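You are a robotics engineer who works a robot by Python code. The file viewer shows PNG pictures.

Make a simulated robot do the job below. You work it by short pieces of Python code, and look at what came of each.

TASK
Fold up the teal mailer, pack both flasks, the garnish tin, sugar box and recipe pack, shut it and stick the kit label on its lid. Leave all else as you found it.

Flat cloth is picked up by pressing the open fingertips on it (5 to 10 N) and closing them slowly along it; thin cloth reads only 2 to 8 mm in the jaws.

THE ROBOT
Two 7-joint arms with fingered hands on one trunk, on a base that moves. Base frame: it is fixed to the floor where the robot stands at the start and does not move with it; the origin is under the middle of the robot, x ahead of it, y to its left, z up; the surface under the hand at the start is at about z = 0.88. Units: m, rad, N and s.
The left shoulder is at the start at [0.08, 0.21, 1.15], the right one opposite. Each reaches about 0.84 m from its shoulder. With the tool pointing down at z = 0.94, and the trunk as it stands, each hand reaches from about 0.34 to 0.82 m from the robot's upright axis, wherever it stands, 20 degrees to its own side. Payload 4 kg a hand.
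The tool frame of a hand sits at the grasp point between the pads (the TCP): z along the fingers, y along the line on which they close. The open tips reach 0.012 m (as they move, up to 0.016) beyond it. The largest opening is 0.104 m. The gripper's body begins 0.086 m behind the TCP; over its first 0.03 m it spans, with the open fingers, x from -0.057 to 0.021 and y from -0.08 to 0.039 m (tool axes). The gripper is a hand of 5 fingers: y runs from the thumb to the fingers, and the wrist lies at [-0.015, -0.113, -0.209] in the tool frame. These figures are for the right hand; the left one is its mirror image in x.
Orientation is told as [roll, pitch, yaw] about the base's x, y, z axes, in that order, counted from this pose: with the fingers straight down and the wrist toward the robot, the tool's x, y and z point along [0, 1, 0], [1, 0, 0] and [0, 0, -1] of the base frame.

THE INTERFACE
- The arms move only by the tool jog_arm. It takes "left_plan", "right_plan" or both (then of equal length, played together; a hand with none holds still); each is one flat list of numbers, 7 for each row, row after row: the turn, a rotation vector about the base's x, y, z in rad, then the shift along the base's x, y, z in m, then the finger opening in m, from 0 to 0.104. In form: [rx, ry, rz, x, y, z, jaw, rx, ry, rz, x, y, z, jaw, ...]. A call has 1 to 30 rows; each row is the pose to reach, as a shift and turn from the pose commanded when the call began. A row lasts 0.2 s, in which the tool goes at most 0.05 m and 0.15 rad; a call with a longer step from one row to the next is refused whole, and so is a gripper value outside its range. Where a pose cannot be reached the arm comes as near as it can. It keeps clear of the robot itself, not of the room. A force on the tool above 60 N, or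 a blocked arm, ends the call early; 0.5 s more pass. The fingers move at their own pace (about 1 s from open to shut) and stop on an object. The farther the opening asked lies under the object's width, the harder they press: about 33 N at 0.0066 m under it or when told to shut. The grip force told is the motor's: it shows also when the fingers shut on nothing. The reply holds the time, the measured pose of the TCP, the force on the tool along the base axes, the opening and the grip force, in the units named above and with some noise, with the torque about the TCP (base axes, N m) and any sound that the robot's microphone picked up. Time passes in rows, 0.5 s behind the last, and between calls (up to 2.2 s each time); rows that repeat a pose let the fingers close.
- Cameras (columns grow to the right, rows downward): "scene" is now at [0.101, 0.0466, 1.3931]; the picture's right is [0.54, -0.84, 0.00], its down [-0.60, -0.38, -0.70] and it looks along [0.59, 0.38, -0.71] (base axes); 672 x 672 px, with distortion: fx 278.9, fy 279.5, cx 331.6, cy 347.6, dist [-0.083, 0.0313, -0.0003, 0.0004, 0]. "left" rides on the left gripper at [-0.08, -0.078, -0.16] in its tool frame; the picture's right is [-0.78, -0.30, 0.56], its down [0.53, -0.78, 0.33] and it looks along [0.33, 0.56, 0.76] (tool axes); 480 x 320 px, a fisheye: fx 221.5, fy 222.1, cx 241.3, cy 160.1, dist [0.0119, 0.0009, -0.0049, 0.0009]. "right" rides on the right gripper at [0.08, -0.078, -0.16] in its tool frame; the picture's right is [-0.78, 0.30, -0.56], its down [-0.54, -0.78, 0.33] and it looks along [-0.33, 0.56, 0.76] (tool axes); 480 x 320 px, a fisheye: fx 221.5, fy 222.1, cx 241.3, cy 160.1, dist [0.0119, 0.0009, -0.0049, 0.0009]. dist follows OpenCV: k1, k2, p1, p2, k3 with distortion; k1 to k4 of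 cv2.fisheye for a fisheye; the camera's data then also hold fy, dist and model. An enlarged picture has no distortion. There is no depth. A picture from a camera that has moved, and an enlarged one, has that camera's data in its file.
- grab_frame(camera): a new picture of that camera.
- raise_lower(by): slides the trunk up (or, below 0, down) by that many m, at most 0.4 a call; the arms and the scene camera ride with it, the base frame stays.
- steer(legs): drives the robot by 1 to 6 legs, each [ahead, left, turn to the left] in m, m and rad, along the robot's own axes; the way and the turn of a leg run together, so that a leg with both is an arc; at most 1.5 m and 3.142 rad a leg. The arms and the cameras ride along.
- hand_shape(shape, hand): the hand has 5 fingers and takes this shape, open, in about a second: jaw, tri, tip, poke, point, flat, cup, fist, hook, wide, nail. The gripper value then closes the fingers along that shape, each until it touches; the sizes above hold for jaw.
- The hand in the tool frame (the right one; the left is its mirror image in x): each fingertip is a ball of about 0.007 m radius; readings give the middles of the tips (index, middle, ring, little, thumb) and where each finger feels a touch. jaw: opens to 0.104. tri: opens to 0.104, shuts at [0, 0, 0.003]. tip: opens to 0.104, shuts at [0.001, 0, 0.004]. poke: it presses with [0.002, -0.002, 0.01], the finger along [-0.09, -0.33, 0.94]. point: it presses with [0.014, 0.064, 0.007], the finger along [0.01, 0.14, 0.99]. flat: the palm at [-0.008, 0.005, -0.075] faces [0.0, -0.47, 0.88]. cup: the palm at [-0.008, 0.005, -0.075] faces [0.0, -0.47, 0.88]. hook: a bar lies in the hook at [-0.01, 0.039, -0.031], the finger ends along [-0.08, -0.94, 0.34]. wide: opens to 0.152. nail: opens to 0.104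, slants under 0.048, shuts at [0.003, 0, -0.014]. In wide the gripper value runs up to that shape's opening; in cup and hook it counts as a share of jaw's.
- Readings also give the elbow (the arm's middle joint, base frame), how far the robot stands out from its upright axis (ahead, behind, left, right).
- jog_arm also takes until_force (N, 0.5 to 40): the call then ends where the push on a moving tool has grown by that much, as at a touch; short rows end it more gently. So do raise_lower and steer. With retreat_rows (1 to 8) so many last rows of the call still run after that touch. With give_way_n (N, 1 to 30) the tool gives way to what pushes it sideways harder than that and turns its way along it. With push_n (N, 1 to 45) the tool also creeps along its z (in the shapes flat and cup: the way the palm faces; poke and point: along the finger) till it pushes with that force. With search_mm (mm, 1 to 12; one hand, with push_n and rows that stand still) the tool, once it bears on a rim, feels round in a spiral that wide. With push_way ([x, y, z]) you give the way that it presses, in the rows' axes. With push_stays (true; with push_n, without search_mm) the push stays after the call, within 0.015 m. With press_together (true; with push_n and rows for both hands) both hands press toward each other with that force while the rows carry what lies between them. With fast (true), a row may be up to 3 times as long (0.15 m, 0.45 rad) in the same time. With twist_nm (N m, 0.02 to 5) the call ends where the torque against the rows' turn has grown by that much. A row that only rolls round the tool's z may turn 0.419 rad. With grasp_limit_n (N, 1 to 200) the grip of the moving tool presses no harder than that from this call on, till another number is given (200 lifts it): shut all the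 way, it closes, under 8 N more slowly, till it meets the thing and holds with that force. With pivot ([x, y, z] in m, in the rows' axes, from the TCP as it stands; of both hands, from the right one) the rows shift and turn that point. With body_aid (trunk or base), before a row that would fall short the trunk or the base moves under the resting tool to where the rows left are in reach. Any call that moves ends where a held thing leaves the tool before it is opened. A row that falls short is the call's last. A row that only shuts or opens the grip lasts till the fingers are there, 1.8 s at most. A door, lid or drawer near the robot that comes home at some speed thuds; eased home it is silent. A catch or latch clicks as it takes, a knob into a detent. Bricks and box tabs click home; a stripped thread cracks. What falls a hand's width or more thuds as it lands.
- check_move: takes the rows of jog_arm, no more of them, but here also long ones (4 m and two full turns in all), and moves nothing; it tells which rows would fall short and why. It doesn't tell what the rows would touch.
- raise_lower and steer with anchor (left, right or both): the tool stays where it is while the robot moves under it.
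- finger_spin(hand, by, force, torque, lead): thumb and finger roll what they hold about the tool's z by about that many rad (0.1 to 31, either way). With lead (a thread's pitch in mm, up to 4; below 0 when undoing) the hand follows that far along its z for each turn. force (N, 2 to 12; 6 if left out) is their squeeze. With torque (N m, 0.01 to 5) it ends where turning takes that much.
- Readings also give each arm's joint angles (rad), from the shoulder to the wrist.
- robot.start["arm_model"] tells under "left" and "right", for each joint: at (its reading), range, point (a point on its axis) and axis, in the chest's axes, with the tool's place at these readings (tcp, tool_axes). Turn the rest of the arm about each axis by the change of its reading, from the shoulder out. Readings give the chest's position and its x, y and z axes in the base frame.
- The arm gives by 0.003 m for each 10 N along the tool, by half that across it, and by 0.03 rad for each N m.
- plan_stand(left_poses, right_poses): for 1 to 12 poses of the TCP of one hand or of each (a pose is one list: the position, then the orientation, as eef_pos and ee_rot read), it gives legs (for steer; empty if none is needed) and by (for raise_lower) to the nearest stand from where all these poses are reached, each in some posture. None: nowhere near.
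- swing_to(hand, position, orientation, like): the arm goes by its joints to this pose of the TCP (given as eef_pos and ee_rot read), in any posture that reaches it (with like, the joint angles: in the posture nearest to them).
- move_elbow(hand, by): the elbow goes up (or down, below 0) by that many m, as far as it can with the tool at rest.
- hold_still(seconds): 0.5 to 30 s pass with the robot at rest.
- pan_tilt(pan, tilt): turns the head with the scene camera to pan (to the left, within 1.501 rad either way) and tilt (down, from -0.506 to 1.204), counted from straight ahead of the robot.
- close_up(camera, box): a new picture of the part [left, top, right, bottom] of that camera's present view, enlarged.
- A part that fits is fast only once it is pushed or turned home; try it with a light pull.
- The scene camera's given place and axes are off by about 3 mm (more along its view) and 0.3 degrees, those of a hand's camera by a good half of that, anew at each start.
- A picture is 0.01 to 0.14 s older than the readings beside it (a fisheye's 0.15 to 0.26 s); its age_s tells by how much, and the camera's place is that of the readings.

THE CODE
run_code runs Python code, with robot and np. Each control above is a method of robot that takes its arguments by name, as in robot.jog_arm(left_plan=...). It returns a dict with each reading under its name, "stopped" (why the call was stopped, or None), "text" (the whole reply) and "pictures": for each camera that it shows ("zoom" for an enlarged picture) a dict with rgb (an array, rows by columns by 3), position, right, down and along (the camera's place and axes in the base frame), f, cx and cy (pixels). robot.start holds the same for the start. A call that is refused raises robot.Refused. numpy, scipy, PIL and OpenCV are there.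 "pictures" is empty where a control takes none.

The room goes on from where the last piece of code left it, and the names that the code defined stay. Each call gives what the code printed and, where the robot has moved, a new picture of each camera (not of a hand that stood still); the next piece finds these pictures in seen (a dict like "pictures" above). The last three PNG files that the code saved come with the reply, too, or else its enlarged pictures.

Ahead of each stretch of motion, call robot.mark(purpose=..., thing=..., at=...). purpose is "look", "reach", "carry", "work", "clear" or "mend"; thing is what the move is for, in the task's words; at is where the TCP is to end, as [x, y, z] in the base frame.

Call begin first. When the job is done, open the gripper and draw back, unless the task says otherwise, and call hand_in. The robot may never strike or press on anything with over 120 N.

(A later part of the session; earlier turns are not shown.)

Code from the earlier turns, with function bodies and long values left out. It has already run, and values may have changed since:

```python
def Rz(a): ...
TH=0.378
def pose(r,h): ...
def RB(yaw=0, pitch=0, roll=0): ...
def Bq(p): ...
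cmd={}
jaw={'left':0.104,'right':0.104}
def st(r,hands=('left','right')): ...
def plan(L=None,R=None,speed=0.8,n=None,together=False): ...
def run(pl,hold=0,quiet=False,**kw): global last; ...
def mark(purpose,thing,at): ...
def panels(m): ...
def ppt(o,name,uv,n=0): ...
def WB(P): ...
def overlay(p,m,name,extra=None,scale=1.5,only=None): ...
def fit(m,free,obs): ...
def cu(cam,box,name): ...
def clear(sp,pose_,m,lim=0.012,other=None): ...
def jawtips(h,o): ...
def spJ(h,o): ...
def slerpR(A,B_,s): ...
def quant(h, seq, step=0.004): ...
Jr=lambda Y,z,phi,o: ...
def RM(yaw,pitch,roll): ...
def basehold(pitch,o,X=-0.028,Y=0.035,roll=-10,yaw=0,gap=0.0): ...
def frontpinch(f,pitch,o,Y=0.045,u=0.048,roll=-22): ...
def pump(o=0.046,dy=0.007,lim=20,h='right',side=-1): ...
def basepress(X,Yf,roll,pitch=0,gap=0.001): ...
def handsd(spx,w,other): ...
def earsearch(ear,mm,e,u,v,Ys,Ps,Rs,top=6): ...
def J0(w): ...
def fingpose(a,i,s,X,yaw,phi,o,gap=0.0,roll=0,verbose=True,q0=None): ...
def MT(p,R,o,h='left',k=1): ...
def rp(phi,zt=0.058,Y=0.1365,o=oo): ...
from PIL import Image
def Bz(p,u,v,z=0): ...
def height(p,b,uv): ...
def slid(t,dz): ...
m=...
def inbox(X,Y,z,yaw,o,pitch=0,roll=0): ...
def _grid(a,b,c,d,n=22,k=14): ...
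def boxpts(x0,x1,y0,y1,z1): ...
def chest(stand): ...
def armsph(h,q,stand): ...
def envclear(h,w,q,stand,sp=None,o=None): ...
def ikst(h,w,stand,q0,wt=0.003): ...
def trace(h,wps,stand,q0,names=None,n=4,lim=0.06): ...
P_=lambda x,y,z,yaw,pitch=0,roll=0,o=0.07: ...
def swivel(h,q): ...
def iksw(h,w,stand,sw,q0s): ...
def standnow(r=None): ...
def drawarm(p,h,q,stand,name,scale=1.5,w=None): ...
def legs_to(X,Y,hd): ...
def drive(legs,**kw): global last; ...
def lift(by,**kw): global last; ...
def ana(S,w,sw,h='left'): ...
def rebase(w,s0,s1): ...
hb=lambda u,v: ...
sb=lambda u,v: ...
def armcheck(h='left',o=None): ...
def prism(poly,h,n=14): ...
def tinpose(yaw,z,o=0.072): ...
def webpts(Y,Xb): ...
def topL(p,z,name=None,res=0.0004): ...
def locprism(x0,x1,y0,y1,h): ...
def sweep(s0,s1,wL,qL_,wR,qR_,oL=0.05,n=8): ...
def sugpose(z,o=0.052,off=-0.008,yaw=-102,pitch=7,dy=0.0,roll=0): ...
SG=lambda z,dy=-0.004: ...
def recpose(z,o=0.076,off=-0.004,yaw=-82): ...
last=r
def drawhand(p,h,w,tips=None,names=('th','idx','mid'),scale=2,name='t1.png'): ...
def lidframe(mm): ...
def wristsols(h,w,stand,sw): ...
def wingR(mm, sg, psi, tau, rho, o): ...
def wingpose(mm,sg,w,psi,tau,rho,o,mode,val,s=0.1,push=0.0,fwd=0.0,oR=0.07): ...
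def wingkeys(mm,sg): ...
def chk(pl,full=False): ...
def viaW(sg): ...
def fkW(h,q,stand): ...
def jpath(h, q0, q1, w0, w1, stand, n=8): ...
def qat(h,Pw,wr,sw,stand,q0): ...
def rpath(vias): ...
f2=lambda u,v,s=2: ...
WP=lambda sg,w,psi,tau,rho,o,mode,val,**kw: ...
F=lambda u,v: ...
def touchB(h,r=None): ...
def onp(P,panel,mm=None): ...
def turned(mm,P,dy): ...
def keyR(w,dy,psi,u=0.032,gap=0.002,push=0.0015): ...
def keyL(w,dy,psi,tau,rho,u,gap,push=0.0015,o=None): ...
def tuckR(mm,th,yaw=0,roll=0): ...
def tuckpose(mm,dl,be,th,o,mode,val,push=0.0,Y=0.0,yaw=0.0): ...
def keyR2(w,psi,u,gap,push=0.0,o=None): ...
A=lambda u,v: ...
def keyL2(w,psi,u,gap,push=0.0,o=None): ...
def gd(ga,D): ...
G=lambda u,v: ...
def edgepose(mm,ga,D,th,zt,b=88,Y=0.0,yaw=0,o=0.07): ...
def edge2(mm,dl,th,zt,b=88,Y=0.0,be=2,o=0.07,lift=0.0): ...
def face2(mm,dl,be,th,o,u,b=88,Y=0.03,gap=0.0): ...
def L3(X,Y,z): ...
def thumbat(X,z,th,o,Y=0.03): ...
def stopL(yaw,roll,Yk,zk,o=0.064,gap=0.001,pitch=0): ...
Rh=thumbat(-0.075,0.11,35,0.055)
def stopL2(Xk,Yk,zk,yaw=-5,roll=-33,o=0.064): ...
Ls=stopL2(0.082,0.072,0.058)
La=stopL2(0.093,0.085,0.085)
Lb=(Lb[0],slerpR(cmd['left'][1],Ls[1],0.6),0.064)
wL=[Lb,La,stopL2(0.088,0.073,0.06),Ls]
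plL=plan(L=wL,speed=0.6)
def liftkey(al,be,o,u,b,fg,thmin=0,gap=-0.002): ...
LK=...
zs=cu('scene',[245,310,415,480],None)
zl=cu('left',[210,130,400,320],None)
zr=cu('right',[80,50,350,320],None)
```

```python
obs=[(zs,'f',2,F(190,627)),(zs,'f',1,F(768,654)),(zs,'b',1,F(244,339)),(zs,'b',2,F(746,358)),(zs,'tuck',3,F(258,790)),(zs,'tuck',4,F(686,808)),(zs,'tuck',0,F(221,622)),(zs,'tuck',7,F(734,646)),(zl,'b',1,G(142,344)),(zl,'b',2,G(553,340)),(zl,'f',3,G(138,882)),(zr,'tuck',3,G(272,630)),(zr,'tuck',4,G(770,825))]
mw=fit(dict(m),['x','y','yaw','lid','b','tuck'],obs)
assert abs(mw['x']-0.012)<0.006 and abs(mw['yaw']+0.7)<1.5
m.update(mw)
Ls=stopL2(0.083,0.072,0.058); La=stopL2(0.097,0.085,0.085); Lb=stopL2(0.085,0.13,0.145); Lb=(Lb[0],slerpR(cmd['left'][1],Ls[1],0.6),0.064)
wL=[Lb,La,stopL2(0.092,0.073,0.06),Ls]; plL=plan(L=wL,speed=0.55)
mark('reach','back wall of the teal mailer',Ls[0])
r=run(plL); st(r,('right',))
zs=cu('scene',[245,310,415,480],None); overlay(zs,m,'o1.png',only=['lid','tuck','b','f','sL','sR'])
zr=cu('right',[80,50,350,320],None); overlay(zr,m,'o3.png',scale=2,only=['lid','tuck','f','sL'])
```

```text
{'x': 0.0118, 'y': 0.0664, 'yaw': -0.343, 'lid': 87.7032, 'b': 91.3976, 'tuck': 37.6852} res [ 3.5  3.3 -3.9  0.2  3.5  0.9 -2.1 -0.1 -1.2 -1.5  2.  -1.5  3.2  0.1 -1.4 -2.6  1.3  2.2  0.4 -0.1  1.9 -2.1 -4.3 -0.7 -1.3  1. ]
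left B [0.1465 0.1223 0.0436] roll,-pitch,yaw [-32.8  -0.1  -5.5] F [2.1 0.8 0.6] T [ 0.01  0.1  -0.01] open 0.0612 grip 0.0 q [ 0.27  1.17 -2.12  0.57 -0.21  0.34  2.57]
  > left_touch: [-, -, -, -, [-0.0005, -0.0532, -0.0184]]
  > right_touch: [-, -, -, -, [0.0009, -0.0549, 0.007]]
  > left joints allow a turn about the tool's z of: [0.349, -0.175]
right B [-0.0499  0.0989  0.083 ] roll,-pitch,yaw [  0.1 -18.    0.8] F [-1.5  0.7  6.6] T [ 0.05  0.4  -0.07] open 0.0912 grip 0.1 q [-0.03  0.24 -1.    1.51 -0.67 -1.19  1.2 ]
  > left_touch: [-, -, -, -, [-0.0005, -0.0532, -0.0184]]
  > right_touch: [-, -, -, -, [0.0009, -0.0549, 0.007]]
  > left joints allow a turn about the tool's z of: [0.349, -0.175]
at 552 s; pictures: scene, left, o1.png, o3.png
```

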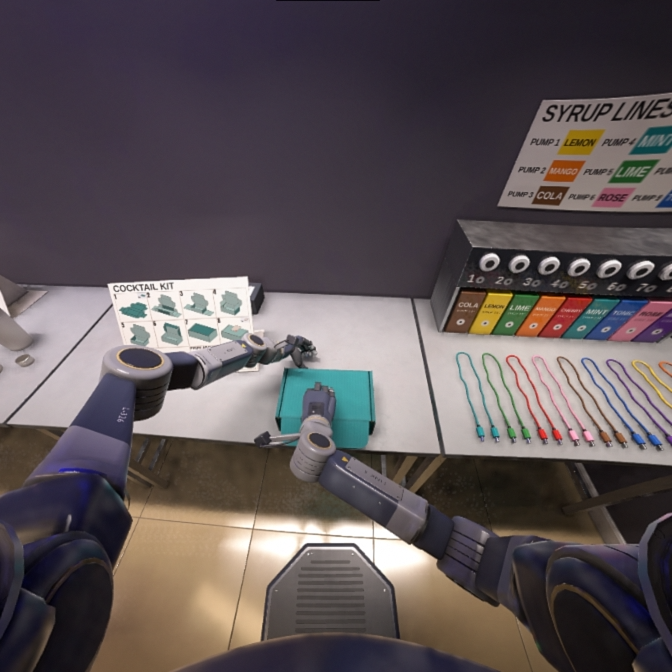

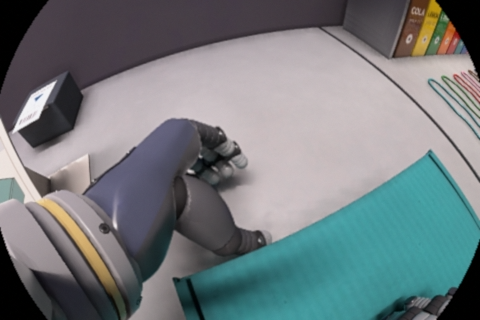

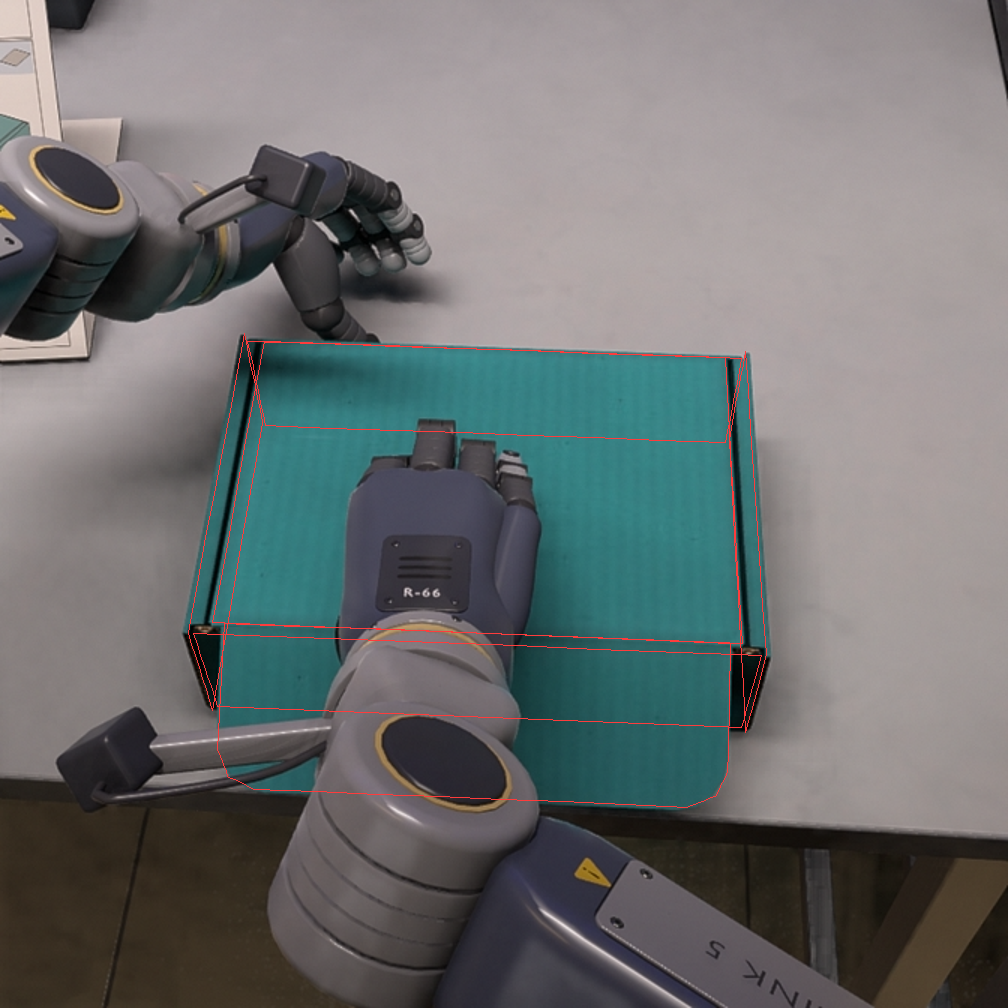

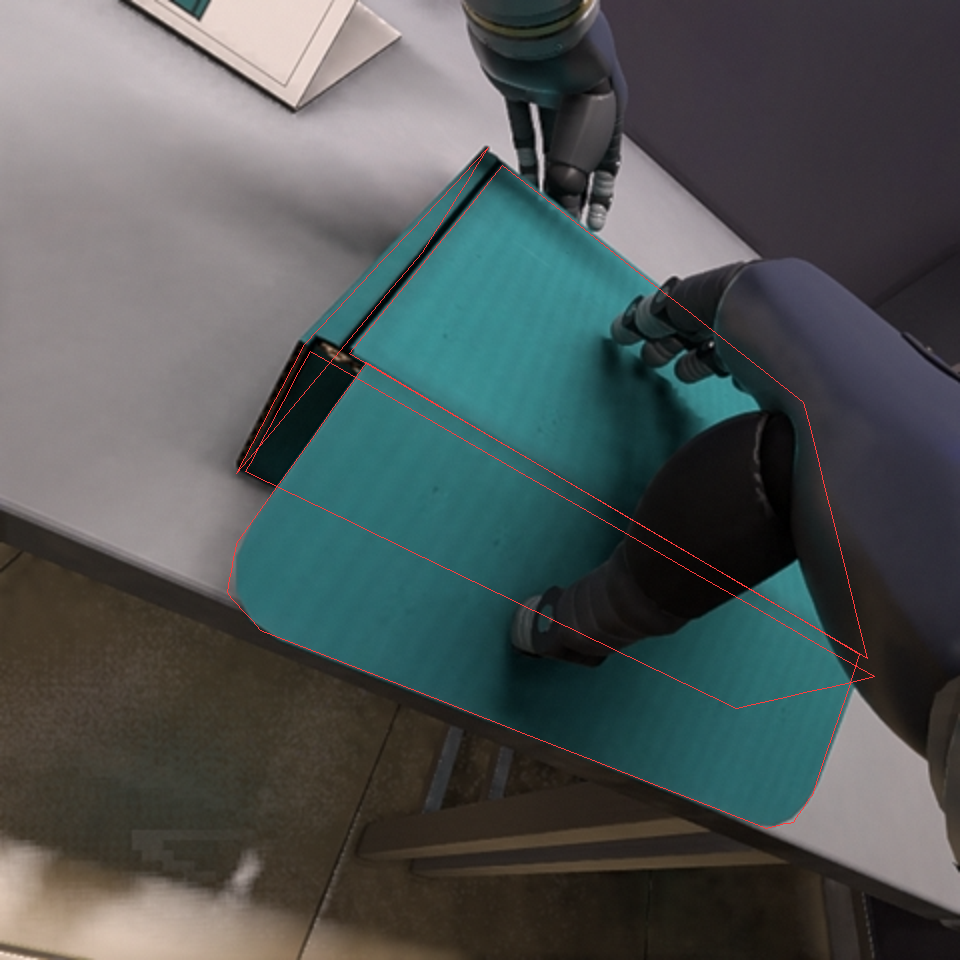

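```python
p,R=pose(last,'right'); T=Bq(p+np.array(last['right_fingertips'])@R.T); q=onp(T[4],'tuck'); print('thumb',q.round(4),last['right_fingertips'][4])
u0=float(q[0]); Yt=float(q[1])
def liftkey(al,be,o,u,b,fg,thmin=0,gap=-0.002):
    for th in np.arange(thmin,70,0.5):
        wp,mm=face2(m,90-al,be,th,o,u,b=b,gap=gap,Y=Yt); T=Bq(wp[0]+jawtips('right',o)@wp[1].T)
        if -onp(T[1],'lid',mm)[2]-0.0085>=fg: break
    return wp,mm,th
LK=[liftkey(4.5,60,0.104,u0,91,0.008,19),liftkey(8,72,0.098,u0-0.001,90,0.008,20),liftkey(12,80,0.09,u0-0.002,90,0.008,21),liftkey(18,87,0.078,u0-0.002,89,0.008,22),liftkey(25,93,0.066,u0-0.002,89,0.007,23),liftkey(30,101,0.056,u0-0.002,89,0.006,23)]
pl=plan(R=[k[0] for k in LK],n=13); seq=quant('right',pl['right']); seq[-1]=LK[-1][0]
for w in seq: print(Bq(w[0]+w[1]@jawtips('right',w[2])[4]).round(4),round(w[2],3))
mark('work','tuck flap of the teal mailer',seq[-1][0])
r=run({'right':seq}); st(r,('left',)); mt=LK[-1][1]
print({k:onp(v,'tuck',mt).round(4) for k,v in touchB('right').items()},last['right_fingertips'])
zs=cu('scene',[245,310,415,480],None); overlay(zs,mt,'o1.png',only=['lid','tuck','b','f','sL','sR'])
zr=cu('right',[60,50,330,320],None); overlay(zr,mt,'o3.png',scale=2,only=['lid','tuck','f','sL'])
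```

```text
thumb [ 0.0415  0.0318 -0.0064] [0.0008, -0.0571, 0.0007]
[-0.1032  0.0968  0.0596] 0.104
[-0.0985  0.0982  0.0625] 0.104
[-0.0922  0.0989  0.0669] 0.104
[-0.0871  0.0988  0.0725] 0.097
[-0.0842  0.0988  0.0789] 0.092
[-0.0815  0.0988  0.0853] 0.087
[-0.0789  0.0988  0.0918] 0.082
[-0.0763  0.0988  0.0988] 0.077
[-0.0736  0.0987  0.1069] 0.071
[-0.0708  0.0987  0.1144] 0.066
[-0.0675  0.0987  0.1203] 0.062
[-0.0643  0.0987  0.1242] 0.062
[-0.0624  0.0987  0.1261] 0.056
right B [-0.0334  0.0993  0.1431] roll,-pitch,yaw [ -0.3 -22.3   0.1] F [-7.7 -2.4  2.9] T [-0.02  0.18  0.02] open 0.0414 grip 0.0 q [-0.06  0.33 -1.    1.61 -0.65 -1.31  1.14]
  > left_touch: [-, -, -, -, [0.0002, -0.0492, -0.0182]]
  > right_touch: [-, -, -, -, [0.0003, -0.0245, 0.0106]]
  > right joints allow a turn about the tool's z of: [2.443, -4.538]
left B [0.1489 0.1256 0.0455] roll,-pitch,yaw [-32.8  -0.2  -5.2] F [ 6.8  1.3 -0.8] T [-0.    0.1  -0.21] open 0.0594 grip 0.1 q [ 0.27  1.18 -2.12  0.57 -0.2   0.34  2.58]
  > left_touch: [-, -, -, -, [0.0002, -0.0492, -0.0182]]
  > right_touch: [-, -, -, -, [0.0003, -0.0245, 0.0106]]
  > right joints allow a turn about the tool's z of: [2.443, -4.538]
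{'th': array([0.0381, 0.0328, 0.003 ])} [[0.0067, 0.0253, 0.0044], [-0.0115, 0.0312, 0.0032], [-0.0268, 0.0336, -0.0009], [-0.042, 0.0367, -0.012], [-0.0021, -0.023, 0.0016]]
at 556 s; pictures: scene, right, o1.png, o3.png
```

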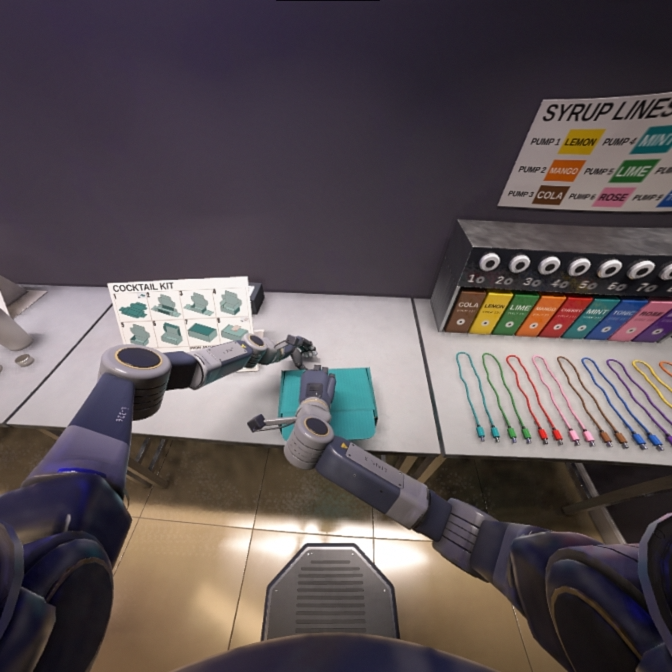

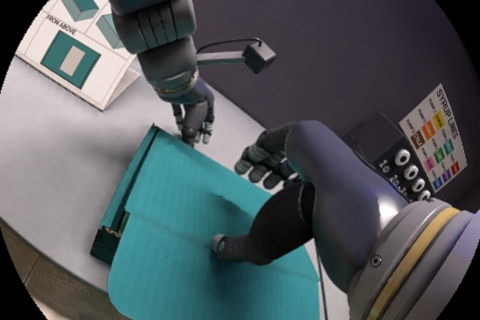

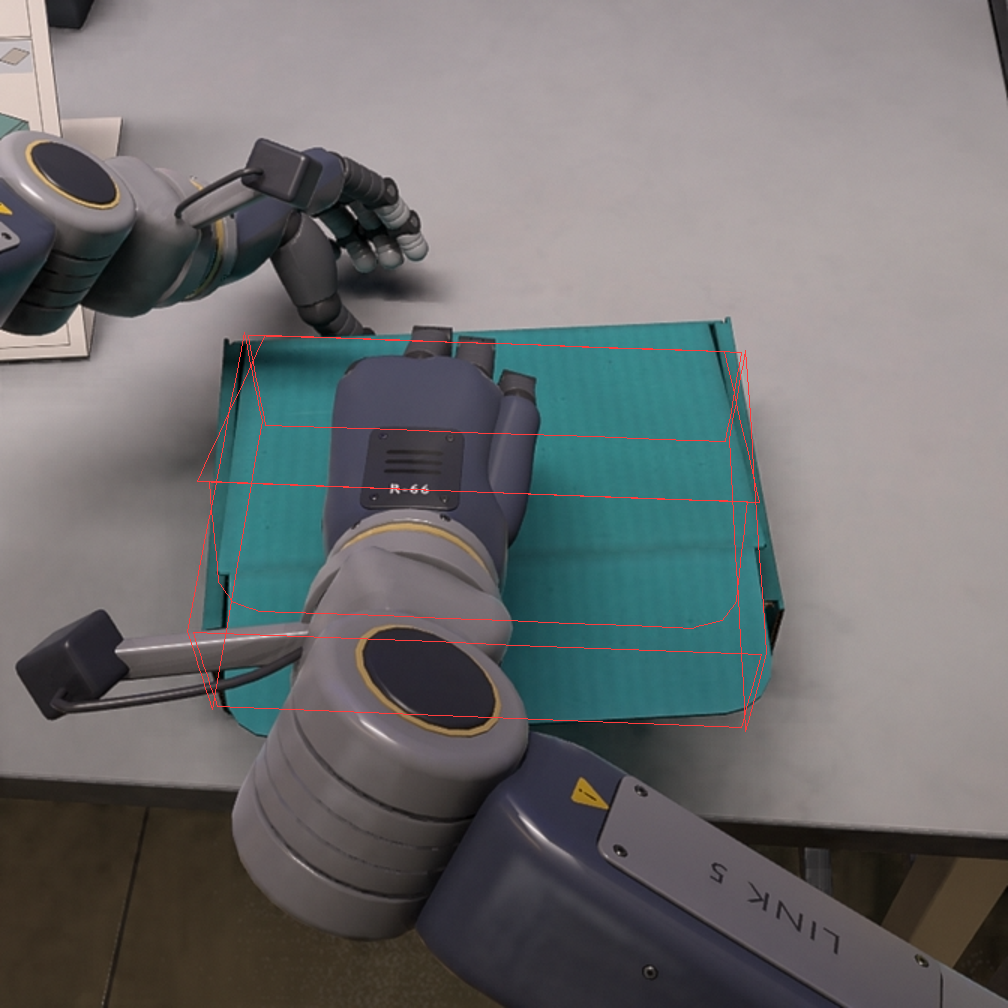

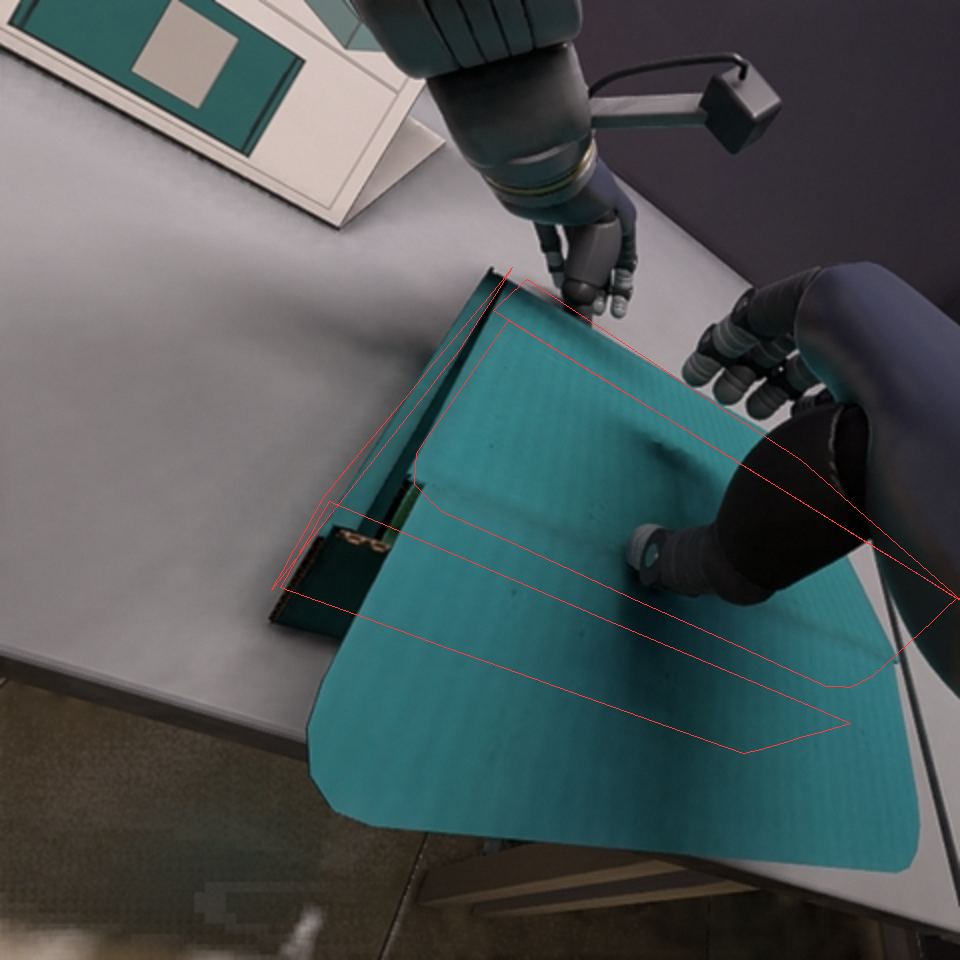

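```python
obs=[(zs,'lid',1,F(217,575)),(zs,'lid',2,F(768,546)),(zs,'f',1,F(780,606)),(zs,'b',1,F(228,342)),(zs,'b',2,F(726,321)),(zs,'tuck',3,F(262,736)),(zs,'tuck',4,F(728,712)),(zr,'tuck',3,G(370,826)),(zr,'tuck',4,G(895,873)),(zr,'lid',1,G(406,476)),(zr,'f',3,G(276,622))]
mw=fit(dict(m,lid=75,tuck=45,yaw=5),['x','y','yaw','lid','b','tuck'],obs); m.update(mw)
overlay(zs,m,'o1.png',only=['lid','tuck','b','f','sL','sR']); overlay(zr,m,'o3.png',scale=2,only=['lid','tuck','f','sL'])
p,R=pose(last,'right'); T=Bq(p+np.array(last['right_fingertips'])@R.T); print('thumb',onp(T[4],'tuck').round(4),T[4],{k:onp(v,'tuck').round(4) for k,v in touchB('right').items()},'idx',onp(T[0],'lid').round(4))
print('L',{k:onp(v,'b').round(4) for k,v in touchB('left').items()})
```

```text
{'x': 0.0165, 'y': 0.0685, 'yaw': 6.0986, 'lid': 73.3689, 'b': 92.4616, 'tuck': 20.373} res [ -0.8  11.6  -4.    8.2  -4.8   6.3  -2.4  10.4  -5.6   6.2   2.   14.2   5.4   9.    1.6 -13.9   8.5 -15.2   5.7  -5.4   4.2  -2.3]
thumb [-0.0098  0.036  -0.0113] [-0.054   0.0972  0.1329] {'th': array([-0.0111,  0.0381, -0.0022])} idx [ 0.1116  0.0399 -0.0406]
L {'th': array([ 0.057 ,  0.0621, -0.0128])}
at 556 s; pictures: o1.png, o3.png
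```

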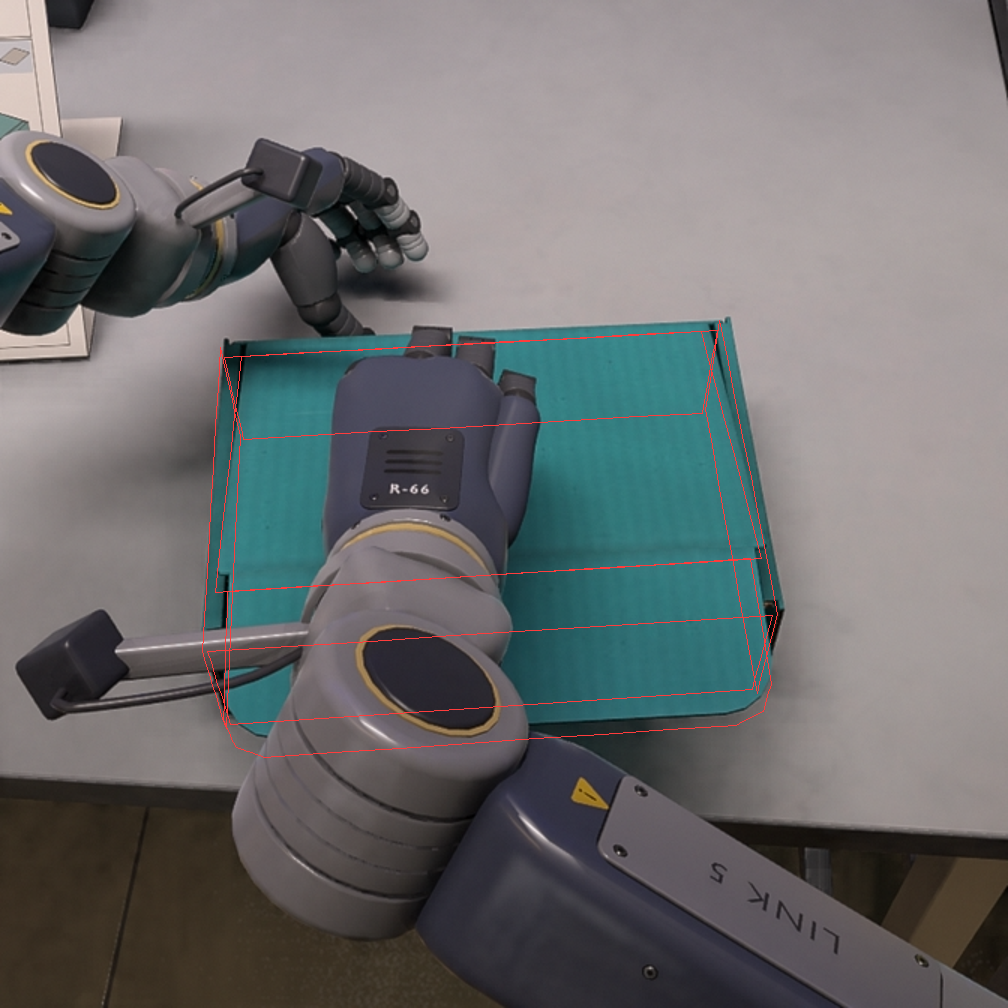

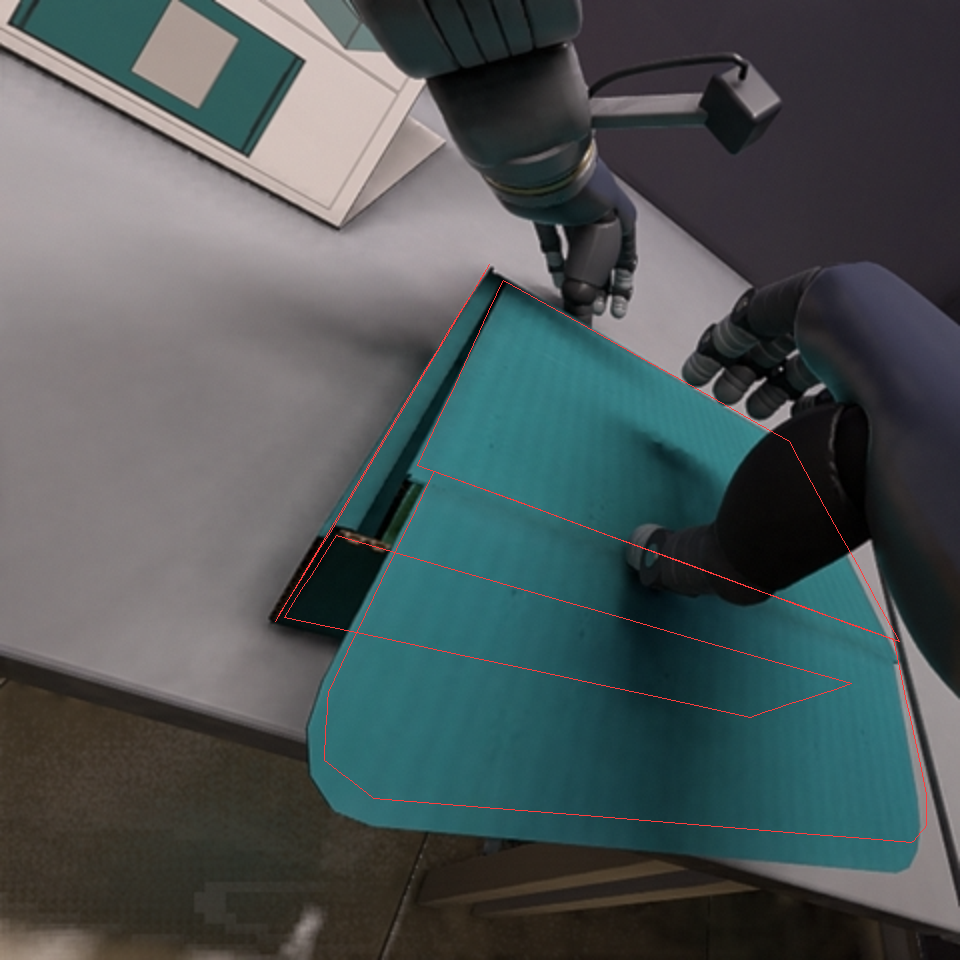

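```python
mw=fit(dict(m,tilt=-3,z=0.007),['x','y','z','tilt','yaw','lid','b','tuck'],obs)
overlay(zs,mw,'o1.png',only=['lid','tuck','b','f','sL','sR']); overlay(zr,mw,'o3.png',scale=2,only=['lid','tuck','f','sL'])
o=panels(mw); print([ppt(o,'base',i).round(4) for i in range(4)])
print('thumb',onp(T[4],'tuck',mw).round(4),{k:onp(v,'tuck',mw).round(4) for k,v in touchB('right').items()},'L',{k:onp(v,'b',mw).round(4) for k,v in touchB('left').items()})
zl=cu('left',[150,100,480,320],None); overlay(zl,mw,'o2.png',scale=2,only=['lid','tuck','b','sL','sR'])
```

```text
{'x': 0.0066, 'y': 0.0675, 'z': 0.0191, 'tilt': -3.103, 'yaw': 5.8022, 'lid': 81.887, 'b': 89.0804, 'tuck': 21.7059} res [ -3.    9.5  -2.8   7.6   0.    0.   -4.1   1.6  -3.4  -1.3   0.1  15.1   5.   11.3  -0.6 -10.5  11.3 -11.1   7.3  -8.5   1.8   1. ]
[array([0.0742, 0.2025, 0.0147]), array([ 0.1   , -0.0512,  0.0147]), array([-0.061 , -0.0675,  0.0235]), array([-0.0868,  0.1862,  0.0235])]
thumb [-0.0116  0.0357 -0.0043] {'th': array([-0.0123,  0.0378,  0.0049])} L {'th': array([ 0.0471,  0.0626, -0.0169])}
at 556 s; pictures: o1.png, o3.png, o2.png
```

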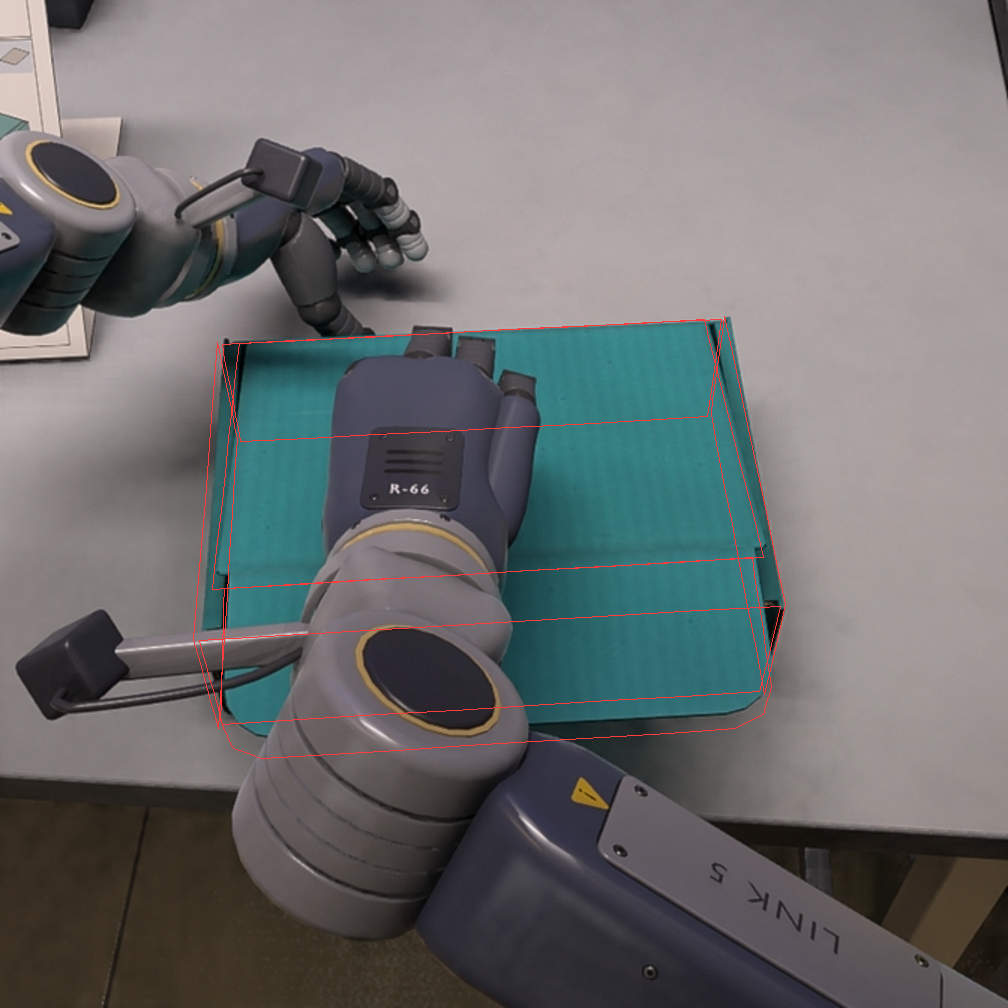

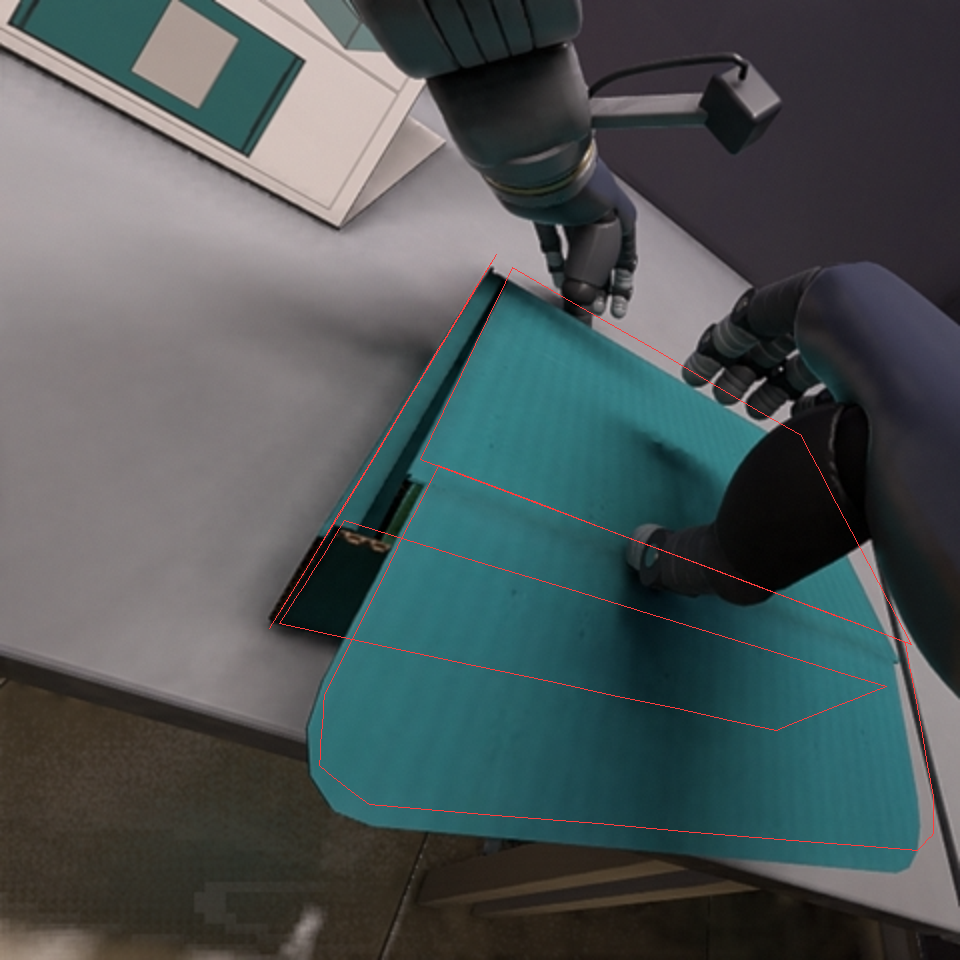

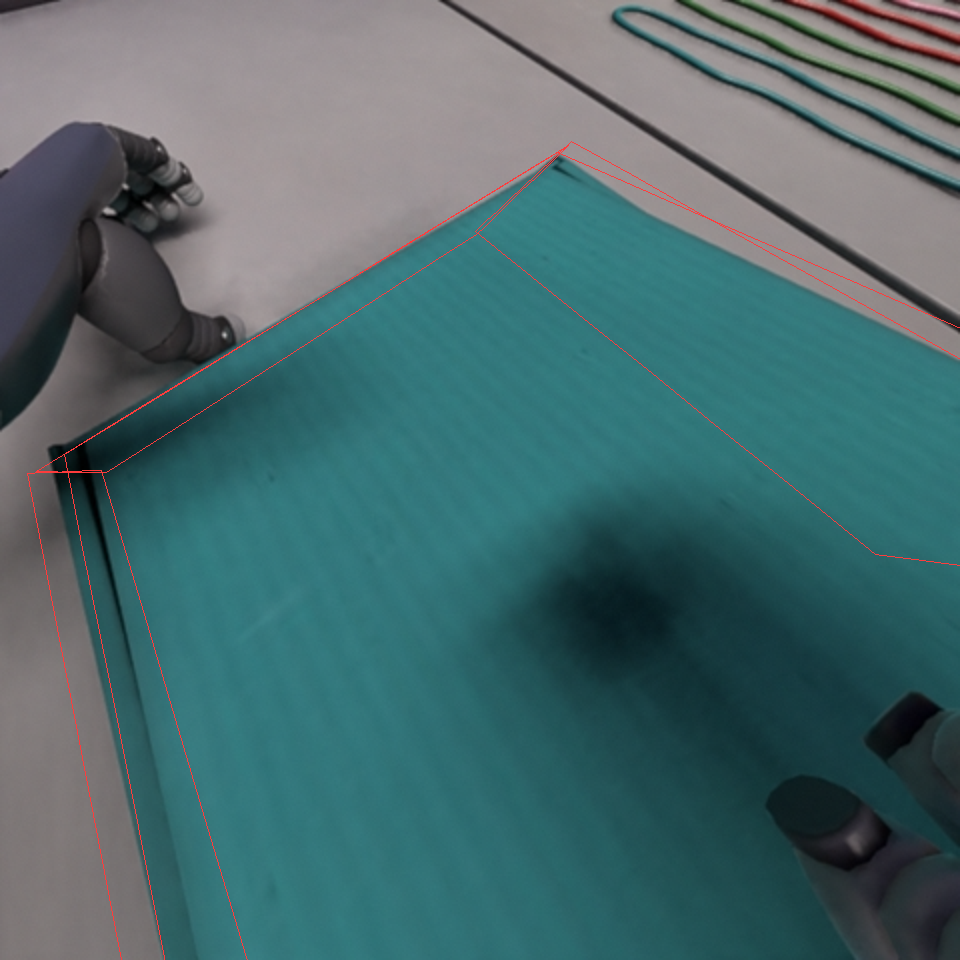

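```python
zs=cu('scene',[245,310,415,480],None); Image.fromarray(zs['rgb']).resize((1008,1008),Image.BICUBIC).save('z1.png')
zr=cu('right',[60,50,330,320],None); Image.fromarray(zr['rgb']).resize((960,960),Image.BICUBIC).save('z2.png')
zl=cu('left',[150,100,480,320],None); Image.fromarray(zl['rgb']).resize((960,960),Image.BICUBIC).save('z3.png')
r=robot.grab_frame(camera='right'); print(r['text'][:1500])
```

```text
taken
at 556 s; pictures: z1.png, z2.png, z3.png
```

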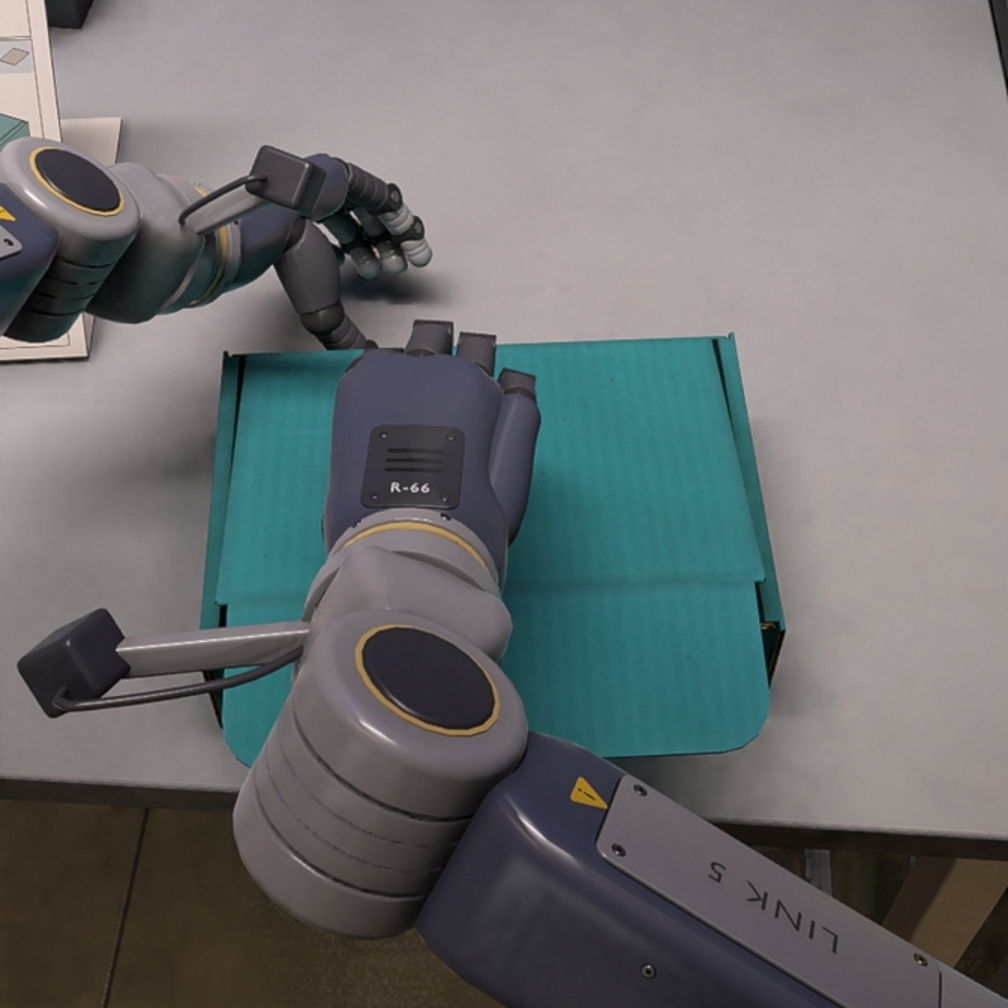

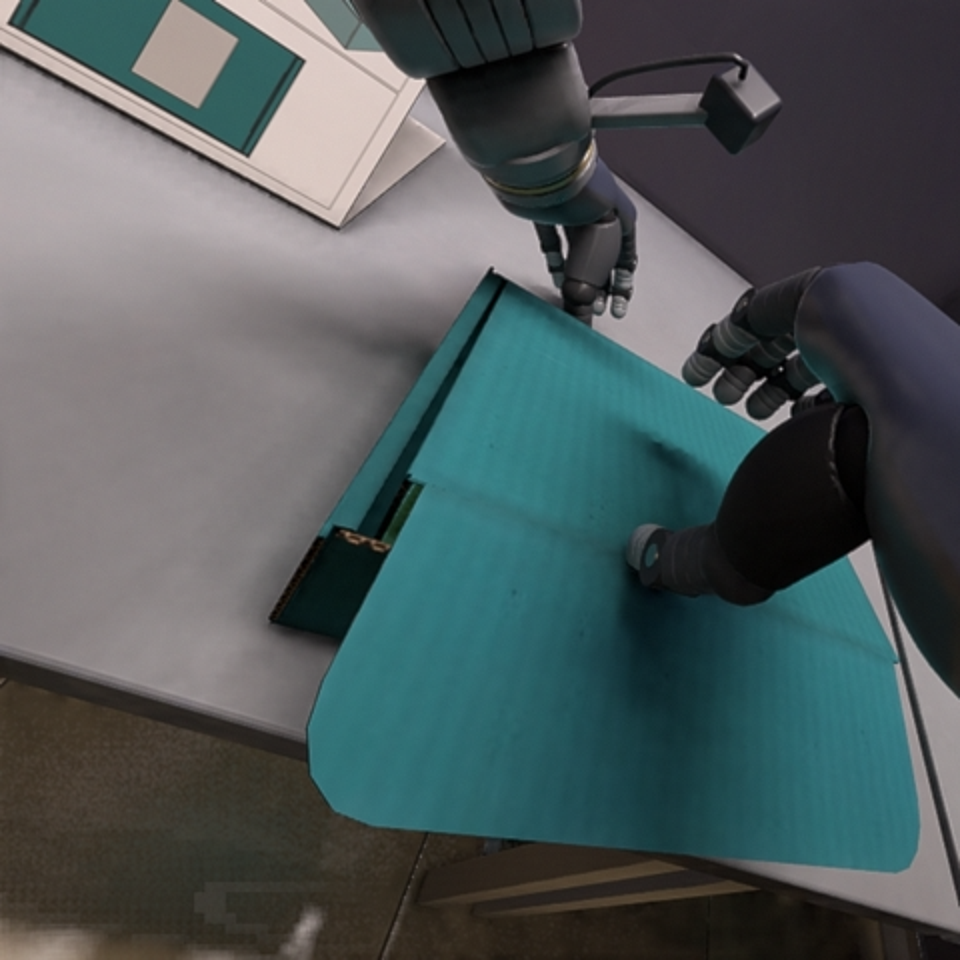

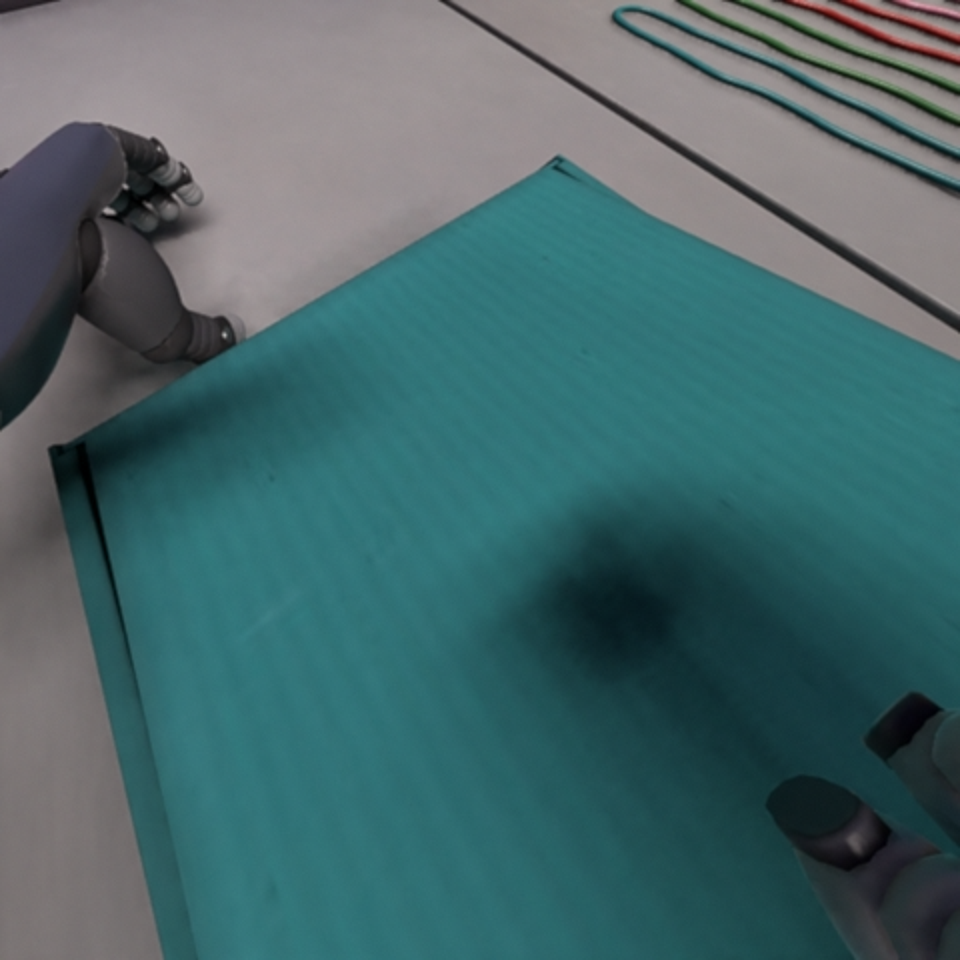

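```python
obs=[(zs,'lid',1,F(215,604)),(zs,'lid',2,F(767,580)),(zs,'f',1,F(780,627)),(zs,'b',1,F(227,354)),(zs,'b',2,F(729,337)),(zs,'tuck',4,F(727,751)),(zr,'tuck',3,G(370,826)),(zr,'tuck',4,G(895,873)),(zr,'lid',1,G(406,476)),(zr,'f',3,G(276,622)),(zl,'b',1,G(58,450)),(zl,'b',2,G(559,159))]
mw=fit(dict(m,z=0.003,tilt=0),['x','y','yaw','lid','b','tuck'],obs); m.update(mw)
overlay(zs,m,'o1.png',only=['lid','tuck','b','f','sL','sR']); overlay(zr,m,'o3.png',scale=2,only=['lid','tuck','f','sL'])
r=robot.check_move(right_plan=[0,0,0,0,0,0,float(jaw['right'])]); print(r['text'][:1500])
```

```text
{'x': 0.0123, 'y': 0.0657, 'yaw': 4.9326, 'lid': 78.1444, 'b': 90.6491, 'tuck': 17.3089} res [ 3.3  0.7 -1.8  0.5 -1.8  2.3  3.5  1.7 -1.5  0.2  5.3 -2.  -7.6 -5.5  1.9 -3.3  1.5  3.5  3.8  0.3  1.3  4.3  0.4  1.6]
every row is in reach
right fingertips at the last pose, as now bent (base frame): [[0.568, 0.412, 1.033], [0.574, 0.396, 1.033], [0.578, 0.381, 1.036], [0.582, 0.366, 1.049], [0.504, 0.382, 1.004]]
at 556 s; pictures: scene, o1.png, o3.png
```

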